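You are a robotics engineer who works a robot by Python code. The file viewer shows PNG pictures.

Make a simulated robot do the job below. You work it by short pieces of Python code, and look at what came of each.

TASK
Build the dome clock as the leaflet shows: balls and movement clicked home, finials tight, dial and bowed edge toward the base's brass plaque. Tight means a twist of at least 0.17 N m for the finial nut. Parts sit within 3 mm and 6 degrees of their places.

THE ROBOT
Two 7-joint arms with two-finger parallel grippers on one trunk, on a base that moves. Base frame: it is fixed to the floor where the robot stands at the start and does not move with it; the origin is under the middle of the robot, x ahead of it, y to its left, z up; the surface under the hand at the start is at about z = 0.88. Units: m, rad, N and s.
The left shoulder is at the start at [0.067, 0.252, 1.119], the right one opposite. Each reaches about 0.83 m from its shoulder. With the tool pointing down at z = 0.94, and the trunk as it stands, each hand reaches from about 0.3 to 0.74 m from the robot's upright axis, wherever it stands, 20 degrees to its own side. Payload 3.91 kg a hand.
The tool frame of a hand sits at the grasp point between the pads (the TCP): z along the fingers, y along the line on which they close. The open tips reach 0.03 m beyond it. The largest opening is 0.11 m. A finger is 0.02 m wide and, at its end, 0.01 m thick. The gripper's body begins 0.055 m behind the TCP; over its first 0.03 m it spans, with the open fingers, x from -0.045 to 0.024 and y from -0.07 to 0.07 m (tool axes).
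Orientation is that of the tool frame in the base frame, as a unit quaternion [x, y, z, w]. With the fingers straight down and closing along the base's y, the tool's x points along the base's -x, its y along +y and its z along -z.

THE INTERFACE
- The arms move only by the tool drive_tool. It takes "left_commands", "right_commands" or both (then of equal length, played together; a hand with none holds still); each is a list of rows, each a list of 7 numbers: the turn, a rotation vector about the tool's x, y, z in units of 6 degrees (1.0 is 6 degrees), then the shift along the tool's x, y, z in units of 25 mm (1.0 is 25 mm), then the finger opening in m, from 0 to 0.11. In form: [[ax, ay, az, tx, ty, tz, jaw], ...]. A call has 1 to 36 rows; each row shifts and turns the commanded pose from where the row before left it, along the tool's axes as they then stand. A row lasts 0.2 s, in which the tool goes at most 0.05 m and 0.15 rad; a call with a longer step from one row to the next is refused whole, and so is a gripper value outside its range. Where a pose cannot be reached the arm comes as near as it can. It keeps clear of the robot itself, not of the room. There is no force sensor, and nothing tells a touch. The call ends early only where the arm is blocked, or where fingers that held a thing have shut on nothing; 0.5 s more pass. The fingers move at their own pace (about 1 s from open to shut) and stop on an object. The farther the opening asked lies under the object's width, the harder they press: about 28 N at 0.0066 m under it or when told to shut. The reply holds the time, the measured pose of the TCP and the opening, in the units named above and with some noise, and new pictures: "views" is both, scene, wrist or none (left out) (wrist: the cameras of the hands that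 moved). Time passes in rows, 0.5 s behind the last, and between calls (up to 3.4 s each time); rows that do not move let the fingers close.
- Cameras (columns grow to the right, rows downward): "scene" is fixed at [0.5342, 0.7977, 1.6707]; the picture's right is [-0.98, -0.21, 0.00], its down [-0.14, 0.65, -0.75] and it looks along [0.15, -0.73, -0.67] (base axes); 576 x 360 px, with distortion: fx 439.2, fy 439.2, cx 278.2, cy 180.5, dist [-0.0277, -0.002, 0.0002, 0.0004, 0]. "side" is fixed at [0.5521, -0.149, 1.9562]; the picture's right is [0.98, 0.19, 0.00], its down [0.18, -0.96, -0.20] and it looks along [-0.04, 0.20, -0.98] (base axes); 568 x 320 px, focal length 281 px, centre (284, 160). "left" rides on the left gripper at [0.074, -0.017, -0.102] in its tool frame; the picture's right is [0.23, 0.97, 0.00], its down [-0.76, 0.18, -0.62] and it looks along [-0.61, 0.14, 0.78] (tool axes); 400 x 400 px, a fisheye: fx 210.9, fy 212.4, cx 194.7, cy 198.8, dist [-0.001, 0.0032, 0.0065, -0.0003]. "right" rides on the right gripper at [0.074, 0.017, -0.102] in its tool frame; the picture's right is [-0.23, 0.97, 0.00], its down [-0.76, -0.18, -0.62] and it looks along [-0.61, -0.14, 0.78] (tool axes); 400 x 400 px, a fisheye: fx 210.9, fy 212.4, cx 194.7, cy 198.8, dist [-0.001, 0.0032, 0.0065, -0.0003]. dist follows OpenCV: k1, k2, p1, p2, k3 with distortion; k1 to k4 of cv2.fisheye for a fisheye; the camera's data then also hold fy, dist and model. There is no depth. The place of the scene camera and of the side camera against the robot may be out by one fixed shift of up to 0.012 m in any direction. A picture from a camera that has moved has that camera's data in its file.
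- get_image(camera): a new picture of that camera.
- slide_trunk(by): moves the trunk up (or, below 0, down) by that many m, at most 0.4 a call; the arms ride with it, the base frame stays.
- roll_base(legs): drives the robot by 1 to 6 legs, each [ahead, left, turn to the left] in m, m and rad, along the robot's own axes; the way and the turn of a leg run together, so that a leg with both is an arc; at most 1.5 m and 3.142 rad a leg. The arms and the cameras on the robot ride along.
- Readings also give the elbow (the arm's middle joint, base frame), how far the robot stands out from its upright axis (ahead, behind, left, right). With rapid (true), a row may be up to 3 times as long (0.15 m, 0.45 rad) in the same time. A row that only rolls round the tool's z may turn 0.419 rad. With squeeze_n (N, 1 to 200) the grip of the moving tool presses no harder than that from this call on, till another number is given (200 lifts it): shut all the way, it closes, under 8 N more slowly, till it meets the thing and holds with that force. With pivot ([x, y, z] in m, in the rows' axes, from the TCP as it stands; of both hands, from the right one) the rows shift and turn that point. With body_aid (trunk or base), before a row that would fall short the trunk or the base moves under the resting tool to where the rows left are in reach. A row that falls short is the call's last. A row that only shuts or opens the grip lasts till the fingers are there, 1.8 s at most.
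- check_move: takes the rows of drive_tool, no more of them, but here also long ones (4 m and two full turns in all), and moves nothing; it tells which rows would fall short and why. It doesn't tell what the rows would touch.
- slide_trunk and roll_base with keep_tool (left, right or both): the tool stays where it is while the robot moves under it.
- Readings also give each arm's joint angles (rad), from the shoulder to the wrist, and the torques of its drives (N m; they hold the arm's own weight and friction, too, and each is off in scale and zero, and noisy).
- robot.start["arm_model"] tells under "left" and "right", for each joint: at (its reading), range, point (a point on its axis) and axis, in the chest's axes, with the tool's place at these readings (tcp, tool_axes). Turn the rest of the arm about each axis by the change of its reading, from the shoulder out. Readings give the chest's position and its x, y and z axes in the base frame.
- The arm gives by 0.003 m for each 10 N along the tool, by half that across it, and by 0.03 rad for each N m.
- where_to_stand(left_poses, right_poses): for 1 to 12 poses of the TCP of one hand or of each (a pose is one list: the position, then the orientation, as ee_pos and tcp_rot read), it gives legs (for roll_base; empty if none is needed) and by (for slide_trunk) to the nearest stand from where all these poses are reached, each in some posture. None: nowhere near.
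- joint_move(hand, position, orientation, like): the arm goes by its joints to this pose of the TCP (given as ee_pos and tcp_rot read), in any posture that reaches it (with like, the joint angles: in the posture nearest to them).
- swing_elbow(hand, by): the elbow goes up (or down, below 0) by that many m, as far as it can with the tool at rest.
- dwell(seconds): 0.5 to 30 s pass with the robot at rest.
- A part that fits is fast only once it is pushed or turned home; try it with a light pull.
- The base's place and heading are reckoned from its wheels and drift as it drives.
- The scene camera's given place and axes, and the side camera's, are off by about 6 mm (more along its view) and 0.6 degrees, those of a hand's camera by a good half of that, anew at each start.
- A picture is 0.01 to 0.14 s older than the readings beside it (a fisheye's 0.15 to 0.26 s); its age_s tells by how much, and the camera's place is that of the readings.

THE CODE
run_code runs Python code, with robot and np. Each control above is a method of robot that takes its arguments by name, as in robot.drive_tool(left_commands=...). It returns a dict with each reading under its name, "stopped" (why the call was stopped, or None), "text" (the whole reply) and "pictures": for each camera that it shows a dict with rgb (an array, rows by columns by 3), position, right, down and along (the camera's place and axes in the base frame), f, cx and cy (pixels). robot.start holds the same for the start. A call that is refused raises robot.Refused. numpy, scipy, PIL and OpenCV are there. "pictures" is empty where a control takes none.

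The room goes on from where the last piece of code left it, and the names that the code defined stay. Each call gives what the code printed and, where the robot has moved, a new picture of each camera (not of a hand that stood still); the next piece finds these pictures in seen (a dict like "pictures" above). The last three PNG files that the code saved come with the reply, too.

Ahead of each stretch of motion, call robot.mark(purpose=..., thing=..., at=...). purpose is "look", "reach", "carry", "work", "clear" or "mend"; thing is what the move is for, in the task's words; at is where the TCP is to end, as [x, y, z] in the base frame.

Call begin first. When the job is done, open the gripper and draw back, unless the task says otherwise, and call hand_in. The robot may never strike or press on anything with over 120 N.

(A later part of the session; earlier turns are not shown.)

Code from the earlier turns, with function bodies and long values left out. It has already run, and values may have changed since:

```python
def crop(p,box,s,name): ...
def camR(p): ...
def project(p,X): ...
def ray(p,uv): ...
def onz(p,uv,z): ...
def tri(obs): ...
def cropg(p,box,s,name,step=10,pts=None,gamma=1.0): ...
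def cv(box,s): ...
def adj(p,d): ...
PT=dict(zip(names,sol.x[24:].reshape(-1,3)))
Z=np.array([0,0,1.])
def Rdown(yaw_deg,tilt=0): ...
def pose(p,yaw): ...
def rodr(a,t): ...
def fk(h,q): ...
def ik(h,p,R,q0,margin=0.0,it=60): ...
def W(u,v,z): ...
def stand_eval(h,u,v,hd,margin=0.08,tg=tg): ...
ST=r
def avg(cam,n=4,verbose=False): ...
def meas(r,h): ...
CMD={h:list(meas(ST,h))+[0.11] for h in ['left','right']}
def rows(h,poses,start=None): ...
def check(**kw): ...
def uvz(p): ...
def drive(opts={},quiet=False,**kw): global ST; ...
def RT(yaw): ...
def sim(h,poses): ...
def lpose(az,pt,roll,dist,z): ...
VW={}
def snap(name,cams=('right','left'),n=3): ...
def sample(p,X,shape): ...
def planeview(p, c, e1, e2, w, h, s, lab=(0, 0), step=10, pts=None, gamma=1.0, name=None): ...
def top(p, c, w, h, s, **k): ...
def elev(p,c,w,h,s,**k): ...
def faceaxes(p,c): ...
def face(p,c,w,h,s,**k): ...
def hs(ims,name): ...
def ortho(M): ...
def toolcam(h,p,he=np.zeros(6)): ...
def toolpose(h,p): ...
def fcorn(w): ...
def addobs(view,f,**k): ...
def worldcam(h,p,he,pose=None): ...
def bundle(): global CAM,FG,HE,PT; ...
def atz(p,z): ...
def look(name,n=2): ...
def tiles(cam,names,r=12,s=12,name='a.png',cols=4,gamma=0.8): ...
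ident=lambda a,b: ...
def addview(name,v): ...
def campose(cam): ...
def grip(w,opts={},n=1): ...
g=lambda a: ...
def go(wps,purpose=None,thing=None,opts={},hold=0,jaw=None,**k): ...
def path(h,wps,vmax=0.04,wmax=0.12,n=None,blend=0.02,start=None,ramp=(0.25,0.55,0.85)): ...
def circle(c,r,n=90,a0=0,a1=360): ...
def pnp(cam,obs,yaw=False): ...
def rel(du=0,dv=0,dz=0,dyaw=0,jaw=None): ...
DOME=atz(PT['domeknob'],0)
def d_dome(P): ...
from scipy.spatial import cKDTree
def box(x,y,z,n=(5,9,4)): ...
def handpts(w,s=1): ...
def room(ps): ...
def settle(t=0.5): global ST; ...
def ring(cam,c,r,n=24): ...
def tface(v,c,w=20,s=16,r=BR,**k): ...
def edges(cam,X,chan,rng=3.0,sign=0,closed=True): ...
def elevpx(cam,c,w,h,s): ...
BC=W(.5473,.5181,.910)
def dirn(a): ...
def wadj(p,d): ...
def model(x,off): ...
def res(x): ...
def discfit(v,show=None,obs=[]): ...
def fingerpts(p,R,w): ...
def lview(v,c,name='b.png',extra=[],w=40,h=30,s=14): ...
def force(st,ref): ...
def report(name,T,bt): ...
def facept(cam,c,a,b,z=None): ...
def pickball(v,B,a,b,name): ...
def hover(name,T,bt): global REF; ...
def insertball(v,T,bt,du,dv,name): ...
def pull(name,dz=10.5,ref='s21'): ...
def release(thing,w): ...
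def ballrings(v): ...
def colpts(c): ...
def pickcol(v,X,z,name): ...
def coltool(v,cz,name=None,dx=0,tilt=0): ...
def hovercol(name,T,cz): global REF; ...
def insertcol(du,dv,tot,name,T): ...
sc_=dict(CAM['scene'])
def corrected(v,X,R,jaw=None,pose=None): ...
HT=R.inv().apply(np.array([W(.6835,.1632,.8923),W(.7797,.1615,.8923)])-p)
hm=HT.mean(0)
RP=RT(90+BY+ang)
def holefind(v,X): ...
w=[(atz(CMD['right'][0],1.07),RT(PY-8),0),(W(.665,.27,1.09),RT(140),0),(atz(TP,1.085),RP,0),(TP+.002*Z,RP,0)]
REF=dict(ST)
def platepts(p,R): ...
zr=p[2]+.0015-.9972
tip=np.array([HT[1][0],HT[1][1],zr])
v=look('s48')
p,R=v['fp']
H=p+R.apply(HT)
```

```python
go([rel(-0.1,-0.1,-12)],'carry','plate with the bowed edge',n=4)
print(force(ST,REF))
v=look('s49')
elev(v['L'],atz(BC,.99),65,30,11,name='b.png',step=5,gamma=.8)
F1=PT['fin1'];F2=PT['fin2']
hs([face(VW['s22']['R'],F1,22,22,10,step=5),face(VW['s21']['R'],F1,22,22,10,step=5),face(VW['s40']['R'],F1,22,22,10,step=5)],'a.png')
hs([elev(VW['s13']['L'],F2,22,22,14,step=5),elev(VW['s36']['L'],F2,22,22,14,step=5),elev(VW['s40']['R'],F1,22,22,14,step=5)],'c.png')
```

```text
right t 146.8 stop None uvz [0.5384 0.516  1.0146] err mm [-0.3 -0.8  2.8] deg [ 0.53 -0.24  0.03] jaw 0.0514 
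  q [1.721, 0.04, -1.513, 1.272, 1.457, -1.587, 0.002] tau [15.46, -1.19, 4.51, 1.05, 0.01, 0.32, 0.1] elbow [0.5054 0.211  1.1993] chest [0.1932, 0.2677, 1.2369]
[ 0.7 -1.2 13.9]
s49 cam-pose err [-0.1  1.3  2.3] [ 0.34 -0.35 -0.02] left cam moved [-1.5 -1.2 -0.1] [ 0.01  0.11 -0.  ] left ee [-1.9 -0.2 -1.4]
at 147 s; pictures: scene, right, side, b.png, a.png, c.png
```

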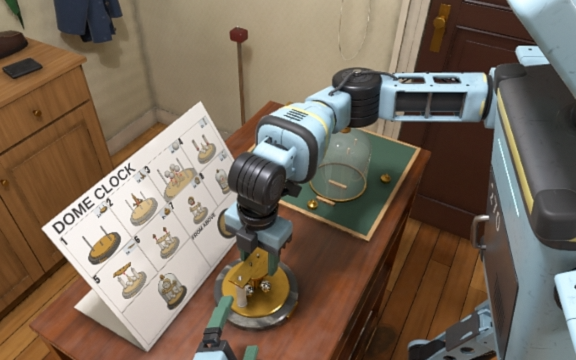

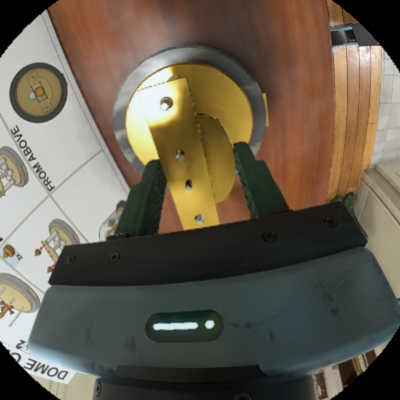

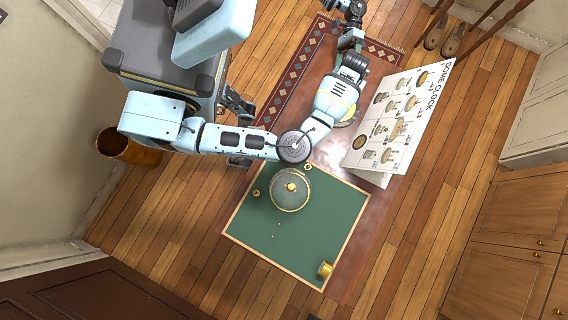

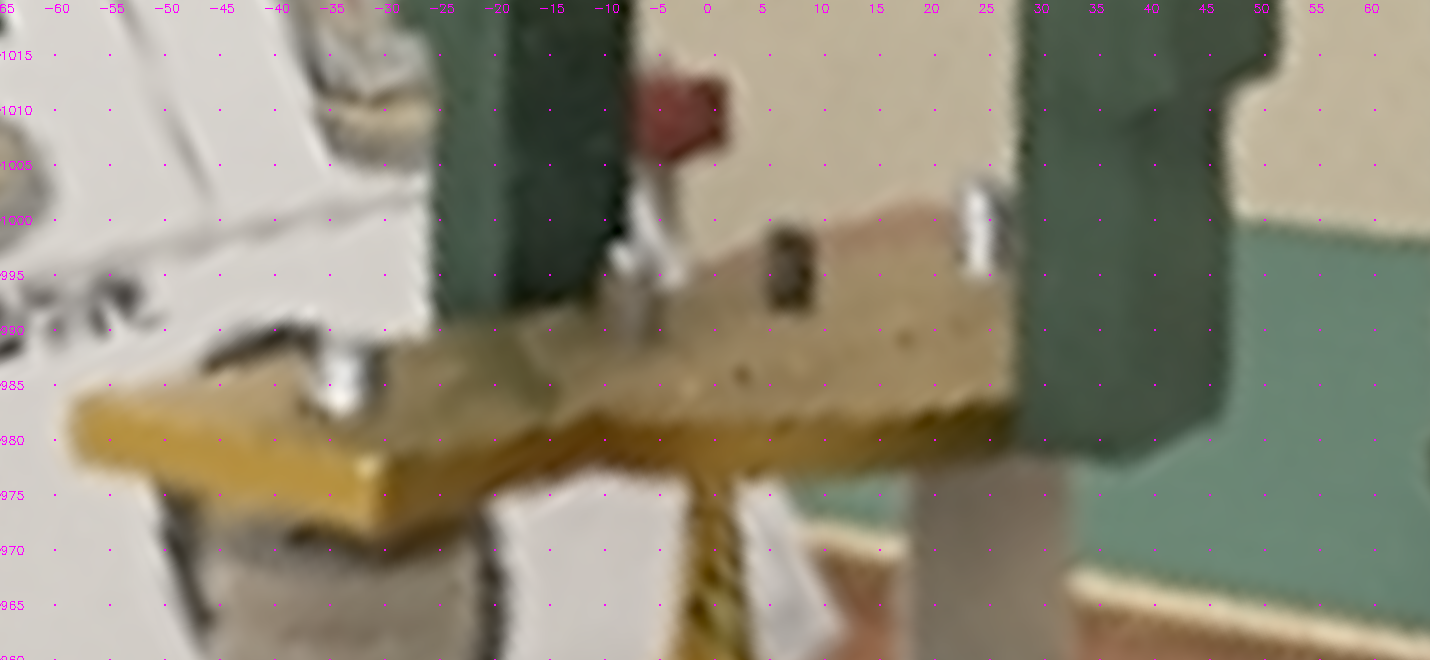

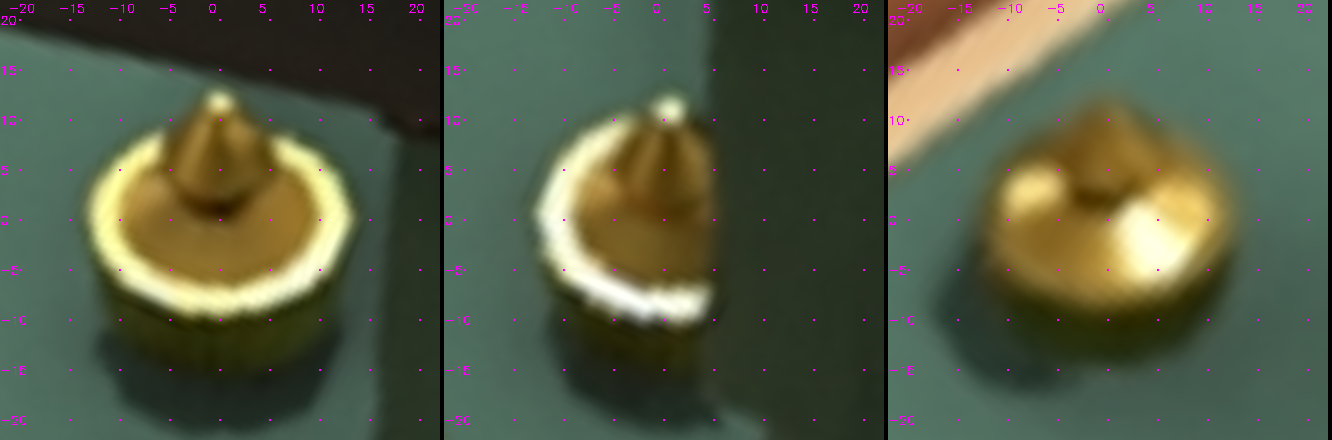

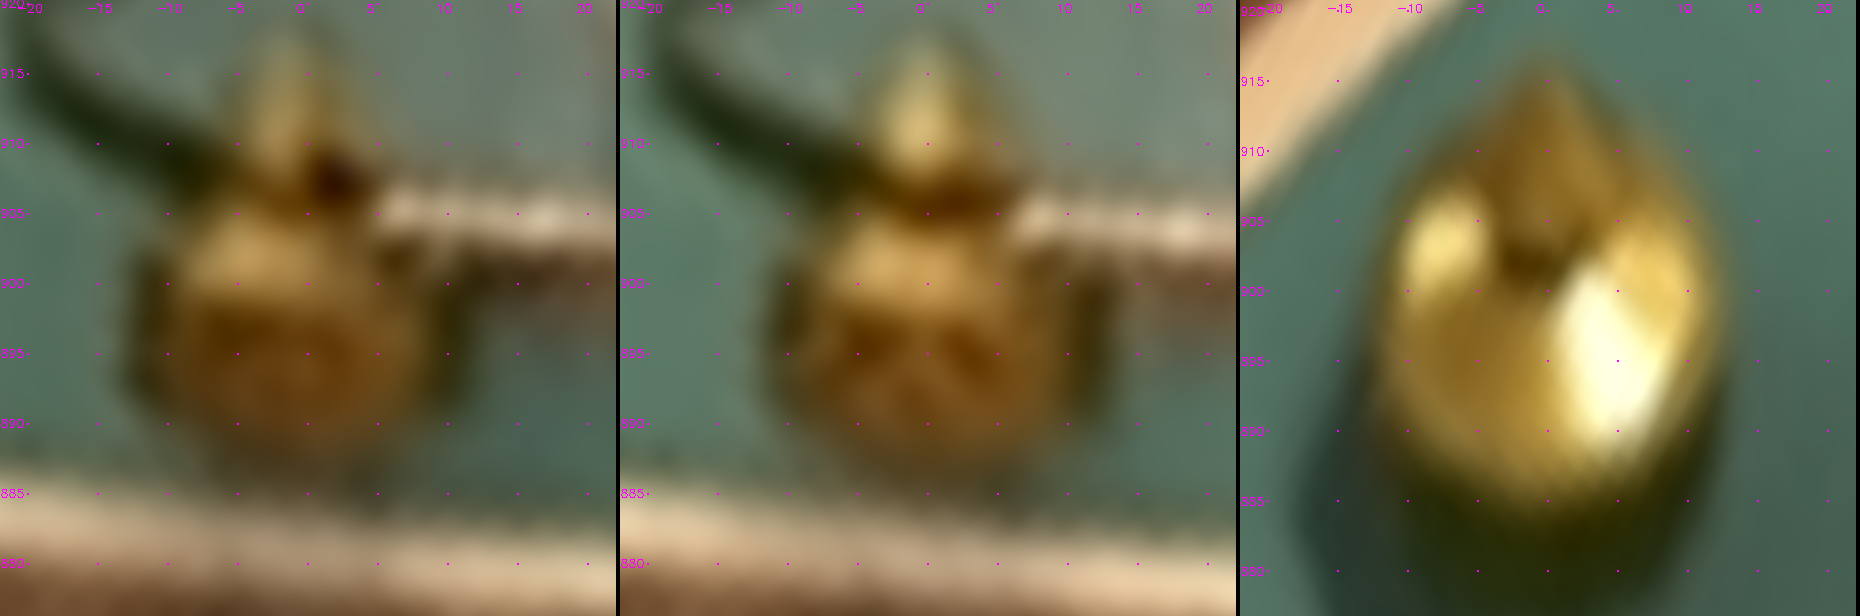

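```python
discfit(v);p,R=v['fp'];H=p+R.apply(HT);print('holes-rods',uvz(H-[PT['rodLt'],PT['rodRt']])*1e3)
hs([cropg(VW[k]['T'],(184,203,214,231),22,None,step=5,pts=project(v['T'],circle(HT[0],.0038,20)),gamma=1.0) for k in ['s48','s49']],'a.png')
hs([cropg(VW[k]['T'],(150,88,180,118),22,None,step=5,pts=project(v['T'],circle(HT[1],.0038,20)),gamma=1.0) for k in ['s48','s49']],'b.png')
hs([elev(VW[k]['L'],atz(PT['rodLt'],.99),22,18,14,step=5,gamma=.8) for k in ['s44','s49']],'c.png')
```

```text
discfit n 101 rms 0.33 tool [ 537.11  518.58 1015.46] minus cmd [-1.64  1.8   3.64]
holes-rods [[ 0.1631  1.072  -7.6853]
 [-0.1658  0.8606 -7.8763]]
at 147 s; pictures: a.png, b.png, c.png
```

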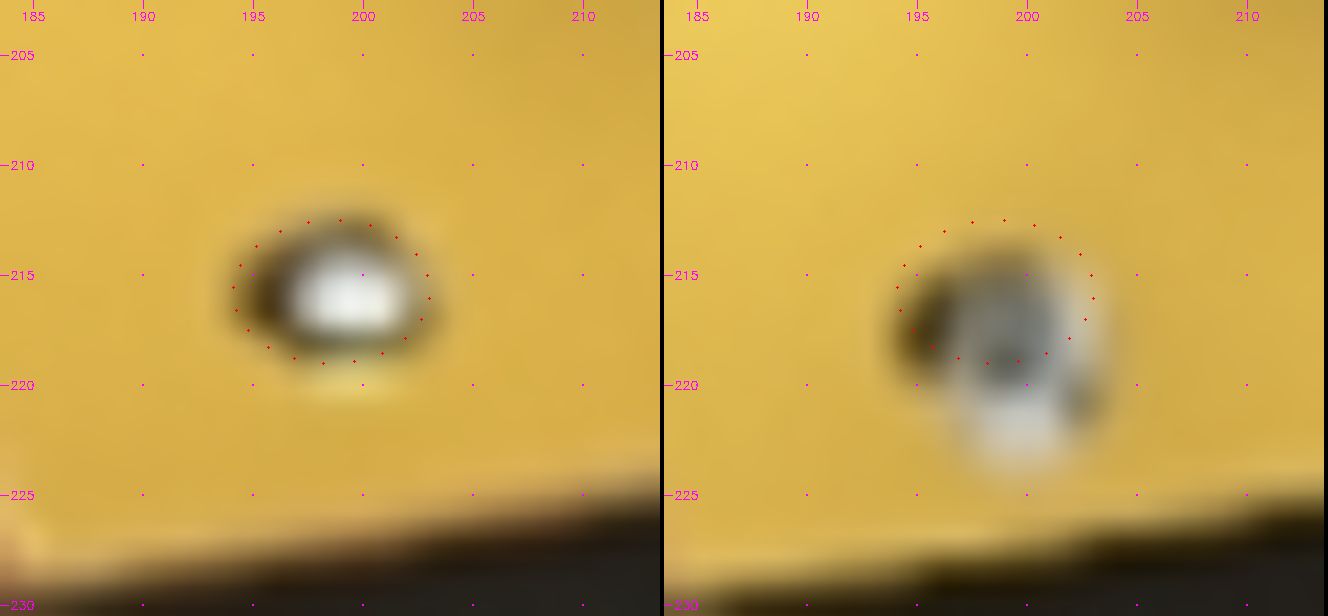

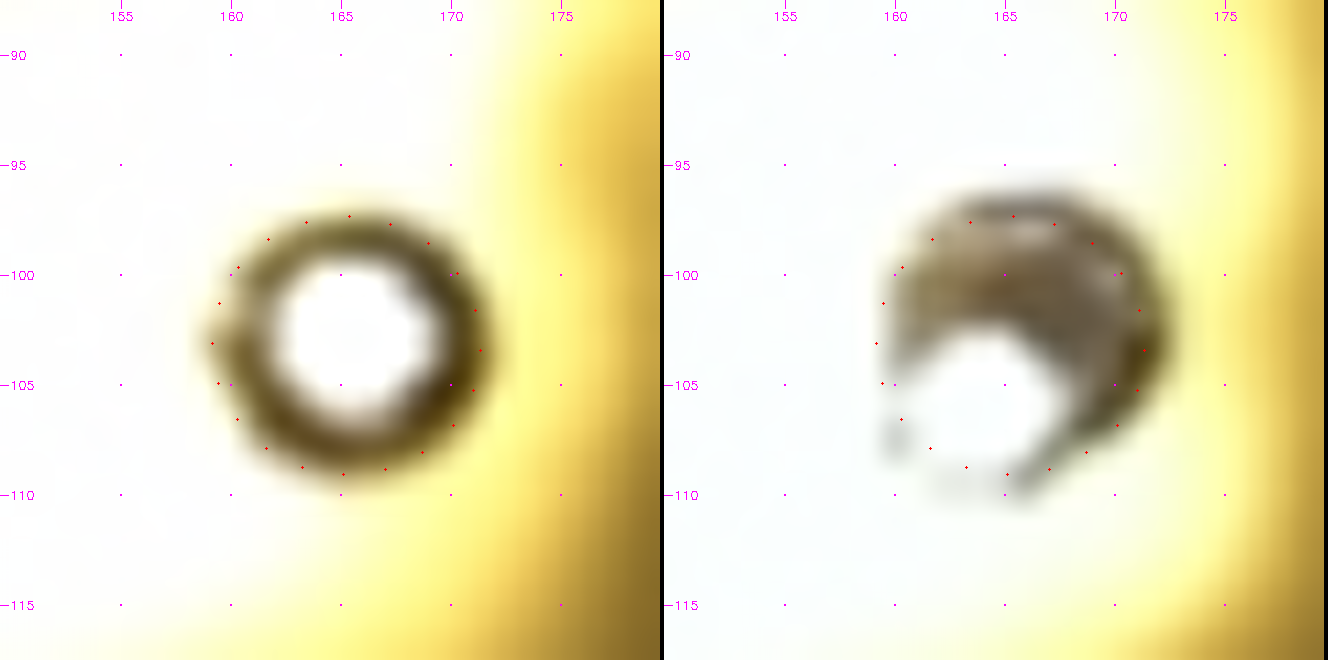

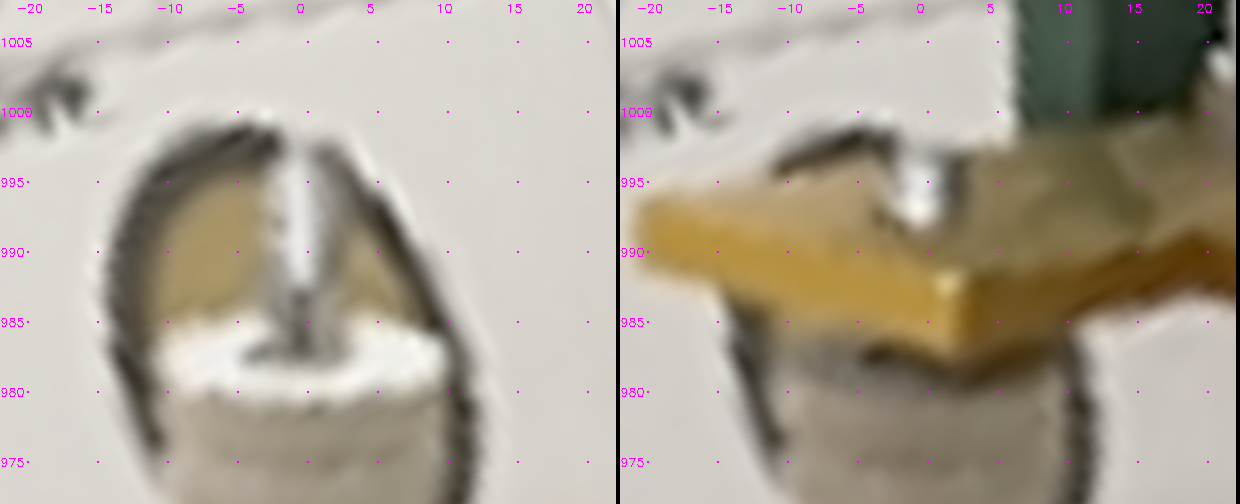

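```python
go([rel(-0.4,-0.1,6.5,0.5)],'mend','plate with the bowed edge',n=3)
print(force(ST,REF))
v=look('s50')
go([rel(0,0,-6)],'mend','plate with the bowed edge',n=4)
print(force(ST,REF))
v=look('s51');discfit(v);p,R=v['fp'];H=p+R.apply(HT);print('holes-rods',uvz(H-[PT['rodLt'],PT['rodRt']])*1e3)
hs([cropg(VW[k]['T'],(184,203,214,231),22,None,step=5,pts=project(v['T'],circle(HT[0],.0038,20)),gamma=1.0) for k in ['s50','s51']],'a.png')
hs([cropg(VW[k]['T'],(150,88,180,118),22,None,step=5,pts=project(v['T'],circle(HT[1],.0038,20)),gamma=1.0) for k in ['s50','s51']],'b.png')
elev(v['L'],atz(BC,.99),65,30,11,name='c.png',step=5,gamma=.8);
```

```text
right t 147.8 stop None uvz [0.5371 0.516  1.0145] err mm [-1.3 -0.7 -3.8] deg [ 0.13  0.19 -0.06] jaw 0.0514 
  q [1.723, 0.04, -1.511, 1.274, 1.464, -1.593, -0.005] tau [23.06, -0.35, 8.68, 1.27, -0.05, 0.07, 0.02] elbow [0.5054 0.211  1.1993] chest [0.1945, 0.2669, 1.236]
[ 0.3  0.4 -1.2]
s50 cam-pose err [-1.3  0.9 -3.2] [0.08 0.09 0.01] left cam moved [-1.3  0.4 -0.2] [-0.01  0.04  0.03] left ee [-1.   0.8  0.1]
right t 148.7 stop None uvz [0.5378 0.5179 1.0133] err mm [-0.6  1.2  1. ] deg [ 0.13  0.19 -0.15] jaw 0.0514 
  q [1.716, 0.038, -1.513, 1.267, 1.459, -1.59, -0.009] tau [19.33, -0.4, 6.35, 0.78, -0.23, 0.3, -0.04] elbow [0.5046 0.2099 1.1992] chest [0.194, 0.2676, 1.2362]
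[-0.6 -0.9  7.1]
s51 cam-pose err [-0.9  1.8 -0.2] [ 0.15  0.09 -0.07] left cam moved [-1.8  0.2 -0.3] [-0.    0.04  0.03] left ee [-1.3  0.6 -0. ]
discfit n 101 rms 0.34 tool [ 537.18  518.17 1012.39] minus cmd [-1.17  1.49  0.06]
holes-rods [[ -0.2941   0.5955 -11.0928]
 [  0.0223   0.3788 -10.7773]]
at 149 s; pictures: scene, side, a.png, b.png, c.png
```

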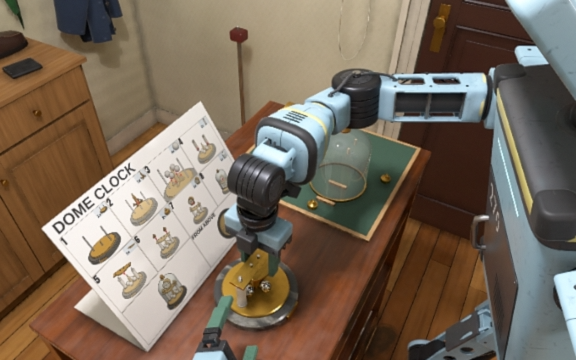

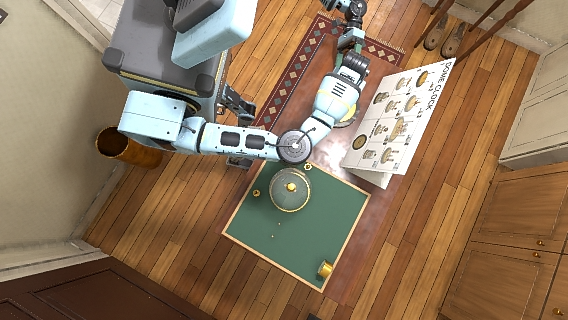

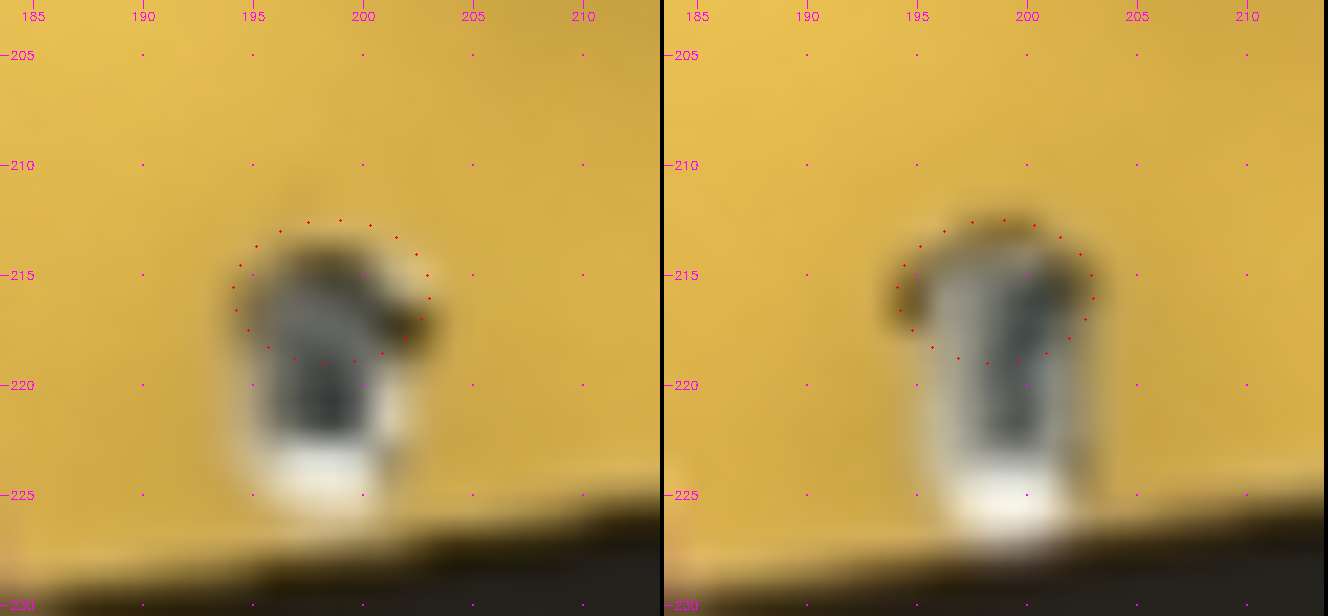

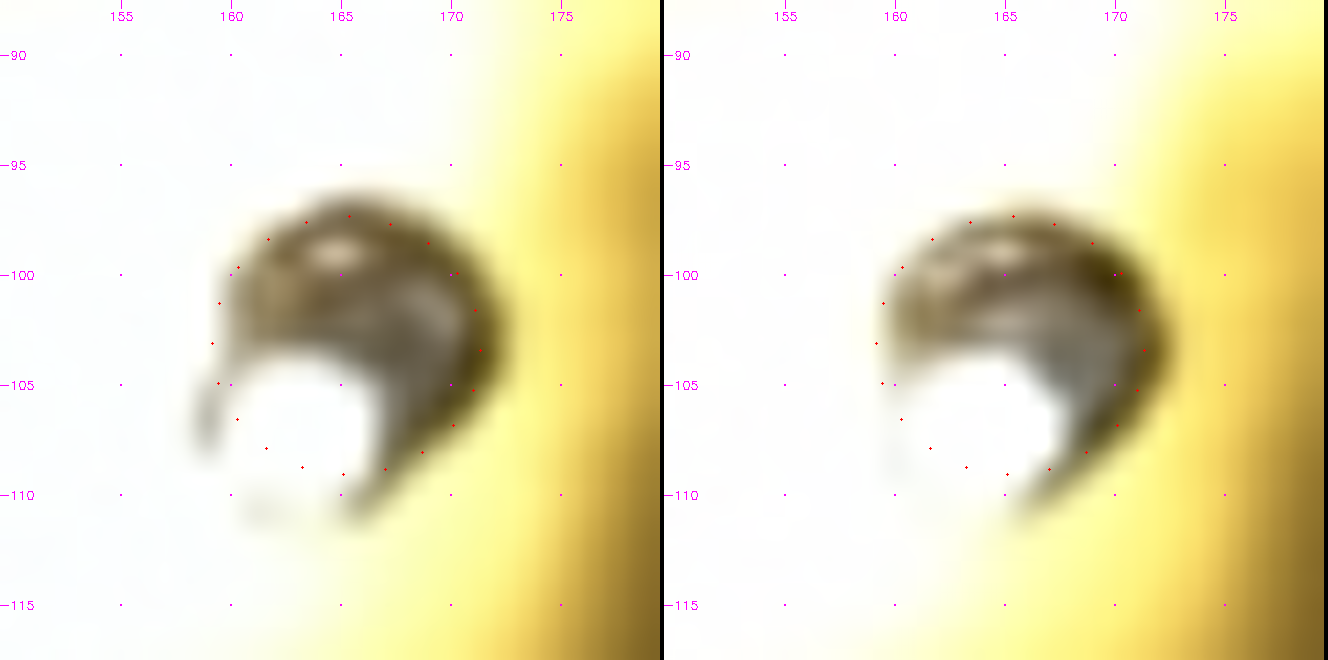

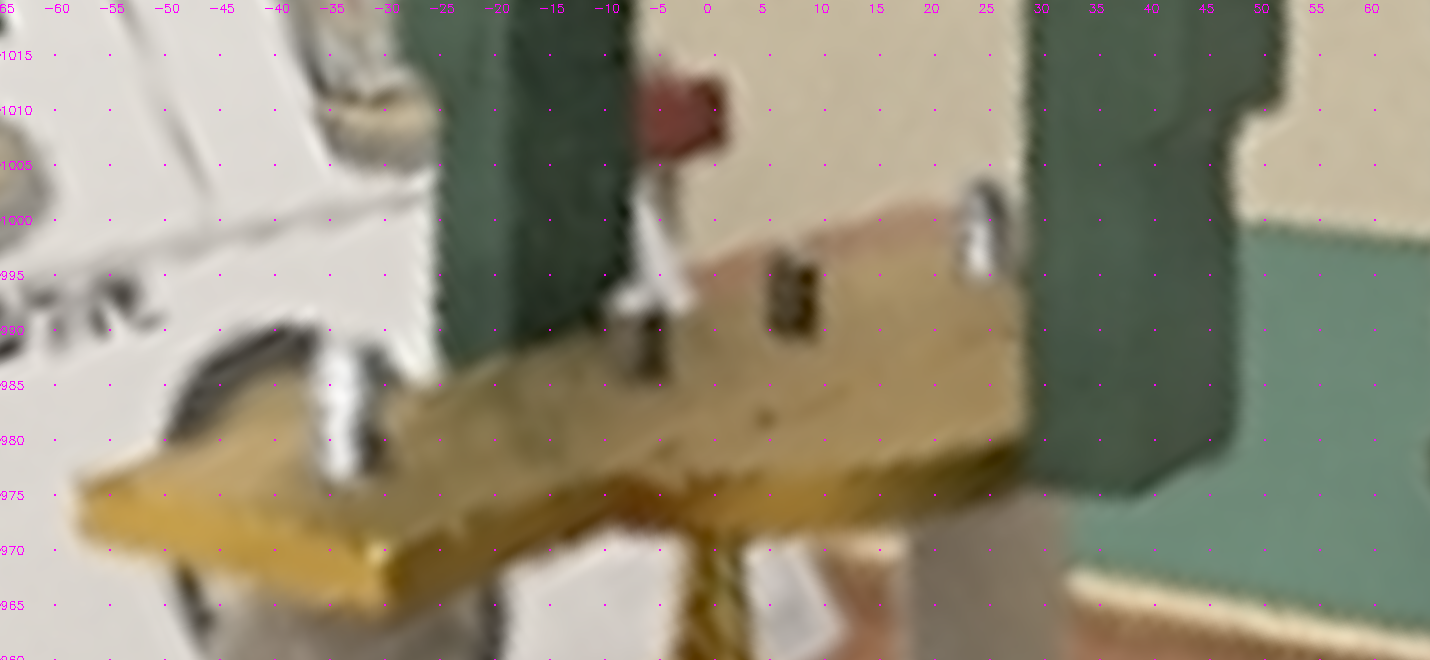

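```python
D0=atz(DOME,.892)
hs([top(CAM['r2'],D0,85,130,3.5,pts=circle(D0,.072,48)),top(VW['s6']['R'],D0,85,130,3.5,pts=circle(D0,.072,48))],'a.png')
hs([top(VW['s40']['R'],D0,85,130,3.5,pts=circle(D0,.072,48)),top(VW['s10']['F'],D0,85,130,3.5,pts=circle(D0,.072,48))],'b.png')
elev(VW['s36']['L'],atz(DOME,.985),85,105,6,name='c.png',gamma=1.3);
print(uvz(F1-DOME),uvz(F2-DOME))
```

```text
[-0.1055 -0.0681  0.8988] [0.0129 0.1145 0.8983]
at 149 s; pictures: a.png, b.png, c.png
```

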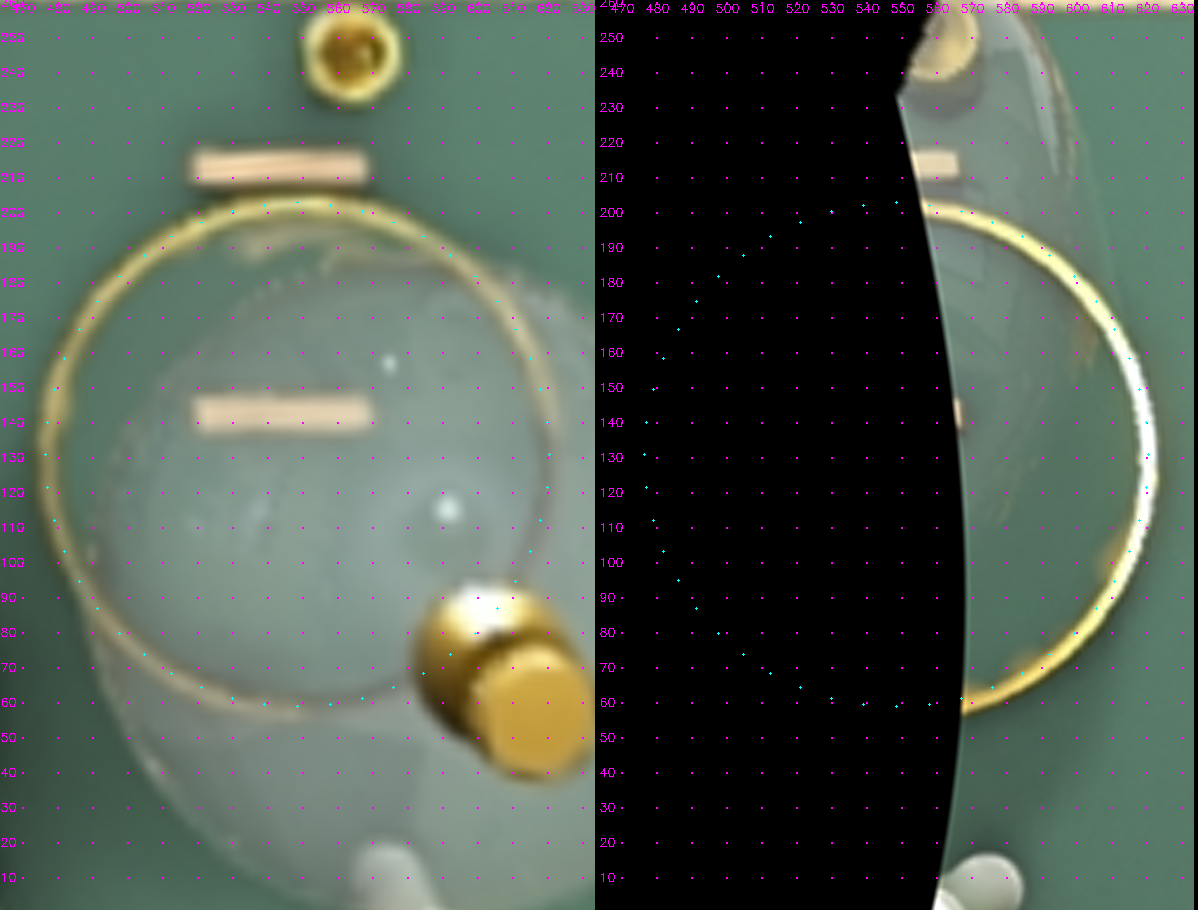

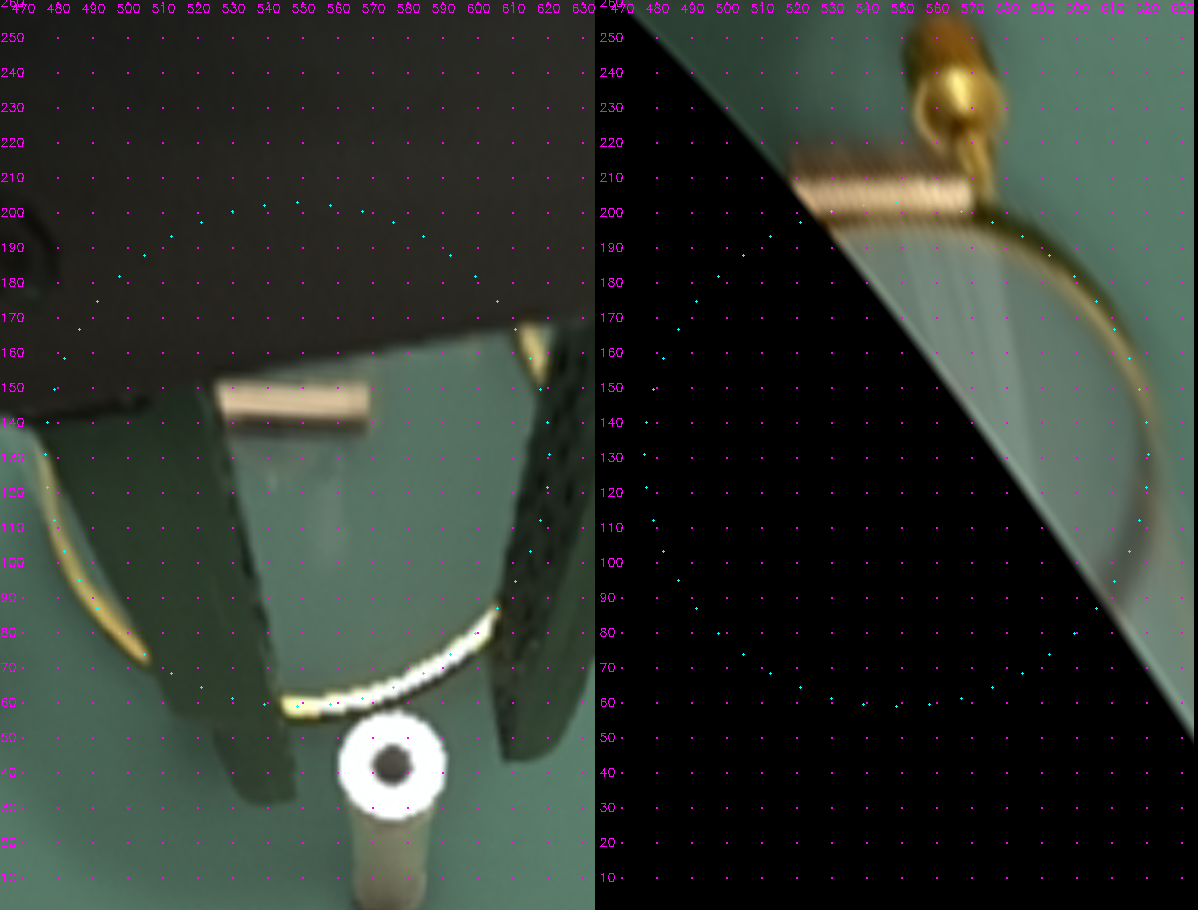

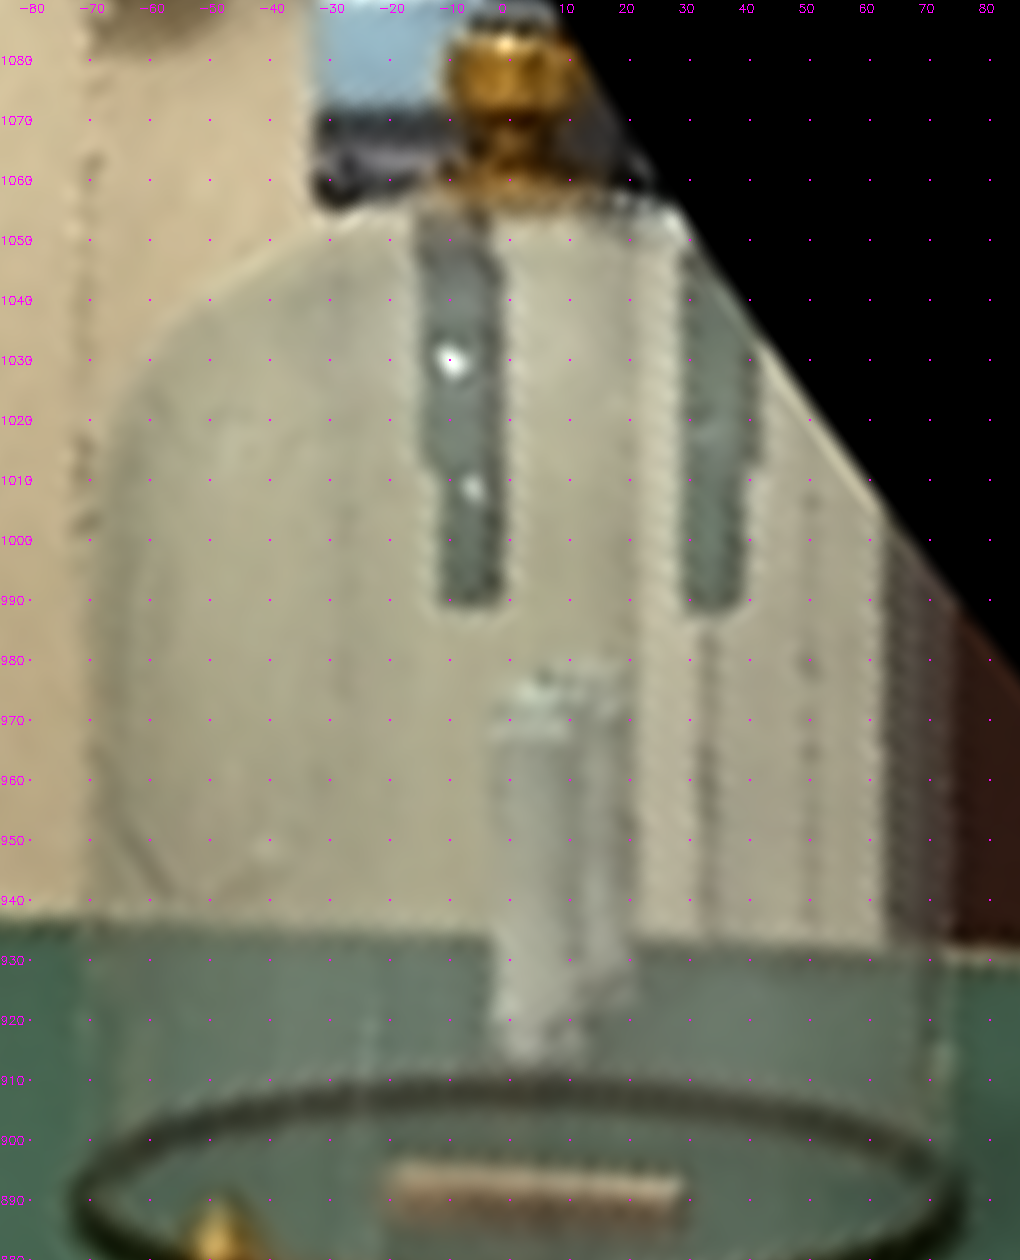

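```python
DOME=W(.5485,.1304,0)
_dd=d_dome
def d_dome(P): return _dd(P)-0.001
def handpts(w,s=1):
    return np.r_[box((-.026,.024),(-.07,.07),(-.11,-.055),(6,29,4)),box((-.045,-.024),(-.024,.024),(-.11,-.055),(3,13,5)),box((.06,.098),(s*.017-.02,s*.017+.02),(-.135,-.1),(3,3,3)),
      box((-.013,.013),(w/2,w/2+.016),(-.055,0),(2,2,5)),box((-.013,.013),(-w/2,-w/2-.016),(-.055,0),(2,2,5)),box((-.01,.01),(w/2,w/2+.012),(0,.03),(2,2,3)),box((-.01,.01),(-w/2,-w/2-.012),(0,.03),(2,2,3))]
LH=cKDTree(meas(ST,'left')[0]+meas(ST,'left')[1].apply(handpts(.11,-1)))
release('plate with the bowed edge',0.064)
Y1=32.6;off=-dirn(Y1)
w1=[(atz(CMD['right'][0],1.075),RP,0.064),(W(.445,.22,1.115),RT(55),0.05),(atz(F1,1.10)+.016*off,RT(Y1),0.042),(atz(F1,1.0)+.012*off,RT(Y1),0.04),(atz(F1,0.958)+.005*off,RT(Y1),0.04)]
room(path('right',w1,blend=.012,vmax=.036));ps=path('right',w1+[(atz(F1,0.921),RT(Y1),0.04)],blend=.012,vmax=.036);room(ps);print(np.array([q for q,e,p in sim('right',ps)]).max(0))
```

```text
right t 149.8 stop None uvz [0.5384 0.5175 1.0099] err mm [ 0.   0.8 -2.4] deg [ 0.13  0.19 -0.15] jaw 0.0642 
  q [1.712, 0.038, -1.515, 1.265, 1.456, -1.587, -0.01] tau [22.19, -1.22, 8.16, 1.34, -0.07, 0.03, 0.02] elbow [0.5076 0.2095 1.1988] chest [0.1945, 0.2676, 1.236]
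room: hand-dome, arm-dome, hand-leaflet, arm-leaflet, lefthand, -ik, q7 margin [ 0.0128  0.0663  0.1173  0.1998  0.0716 -0.0149  2.1332]
right hand would fall short: row 15, 16, 17, 18 (row 15: joint 4 at its end (1 is at the shoulder); short by 0.03 m and 0.07 rad; another posture of the arm reaches the last pose; with body_aid the robot looks for a place from which the rows are in reach)
room: hand-dome, arm-dome, hand-leaflet, arm-leaflet, lefthand, -ik, q7 margin [ 0.0075  0.0344  0.1173  0.1998  0.0716 -0.0149  2.1332]
right hand would fall short: row 15, 16, 17, 18 (row 15: joint 4 at its end (1 is at the shoulder); short by 0.033 m and 0.07 rad; another posture of the arm reaches the last pose; with body_aid the robot looks for a place from which the rows are in reach)
[ 1.814   1.6219 -1.2166  2.5133  1.8247 -1.2879  0.8668]
at 150 s; pictures: scene, right, side
```

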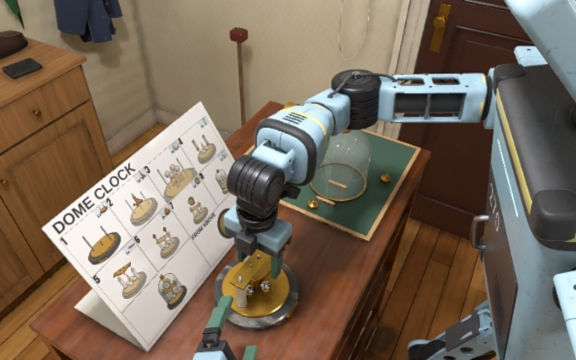

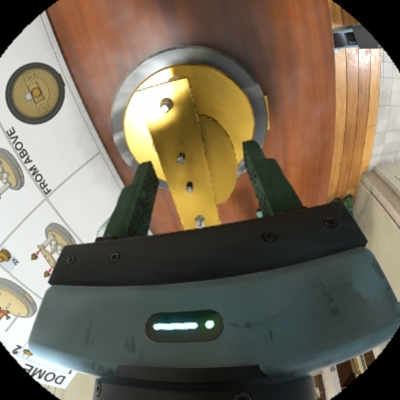

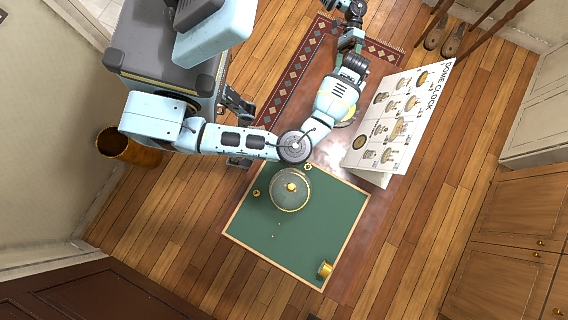

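```python
w1=[(atz(CMD['right'][0],1.075),RP,0.064),(W(.465,.22,1.12),RT(58),0.05),(W(.458,.018,1.11),RT(42),0.044),(W(.452,.028,1.0),RT(38),0.044),(W(.441,.057,0.96),RT(Y1),0.044)]
ps=path('right',w1,blend=.012,vmax=.036);room(ps);print(np.array([q for q,e,p in sim('right',ps)]).max(0));ps=path('right',w1+[(atz(F1,0.921),RT(Y1),0.04)],blend=.004,vmax=.036);room(ps)
```

```text
room: hand-dome, arm-dome, hand-leaflet, arm-leaflet, lefthand, -ik, q7 margin [ 0.0129  0.0676  0.1172  0.1997  0.0714 -0.0001  2.2714]
every row is in reach
[ 1.8203  1.7193 -1.2334  2.5063  1.8015 -1.362   0.7286]
room: hand-dome, arm-dome, hand-leaflet, arm-leaflet, lefthand, -ik, q7 margin [ 0.0075  0.0344  0.1172  0.1997  0.0715 -0.0002  2.2384]
every row is in reach
at 150 s; pictures: scene, side
```

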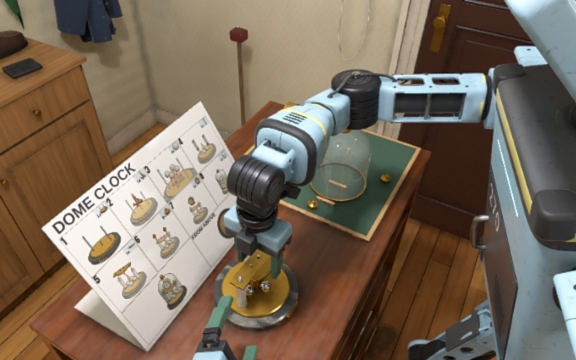

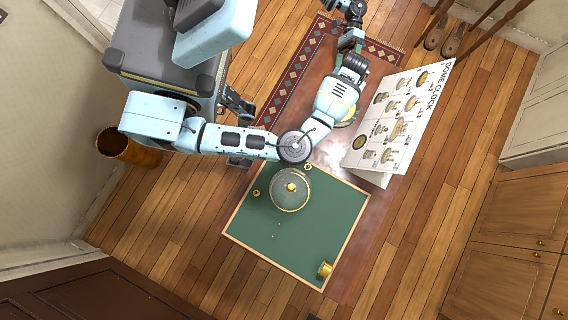

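```python
w1=[(atz(CMD['right'][0],1.075),RP,0.064),(W(.478,.22,1.13),RT(58),0.05),(W(.466,.012,1.12),RT(42),0.044),(W(.452,.024,1.0),RT(38),0.044),(W(.441,.057,0.96),RT(Y1),0.044)]
ps=path('right',w1,blend=.012,vmax=.036,ramp=(.2,.4,.6,.85));room(ps)
r=go(w1,'reach','finial',blend=.012,vmax=.036,ramp=(.2,.4,.6,.85));settle();REF=dict(ST)
v=look('s52');print(uvz(v['pose'][0])*1e3)
def finpts(c): return np.r_[circle(atz(c,.898),.0128,24),[atz(c,.9165)]]
top(v['R'],atz(F1,.898),22,22,18,name='b.png',step=5,pts=finpts(F1),gamma=.7)
elev(v['L'],atz(BC,.96),65,55,10,name='c.png',step=5,gamma=.8)
sc_['rgb']=avg('scene',2)['rgb'];cropg(sc_,(290,40,450,230),6,'a.png',step=0);
```

```text
room: hand-dome, arm-dome, hand-leaflet, arm-leaflet, lefthand, -ik, q7 margin [ 0.0129  0.0677  0.1165  0.1989  0.0707 -0.0002  2.2809]
every row is in reach
right t 155.2 stop None uvz [0.4417 0.0569 0.9566] err mm [ 0.7 -0.1 -3.4] deg [ 0.    0.   -0.05] jaw 0.0434 
  q [1.503, 1.576, -1.628, 2.499, 1.272, -1.351, 0.723] tau [6.87, 3.93, 6.25, 1.78, -0.06, 0.13, -0.04] elbow [ 0.3272 -0.222   1.2256] chest [0.1934, 0.2675, 1.237]
settled err mm [ 1.1 -0.3 -3.4] jaw 0.0434 tau [8.01, 4.51, 6.2, 2.3, 0.01, 0.03, -0.01]
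s52 cam-pose err [-1.4  1.3 -3.6] [0.06 0.09 0.01] left cam moved [-1.4  0.4 -0.7] [-0.01  0.08  0.03] left ee [-1.1  0.8 -0.4]
[440.8776  57.518  956.5062]
at 156 s; pictures: scene, right, side, b.png, c.png, a.png
```

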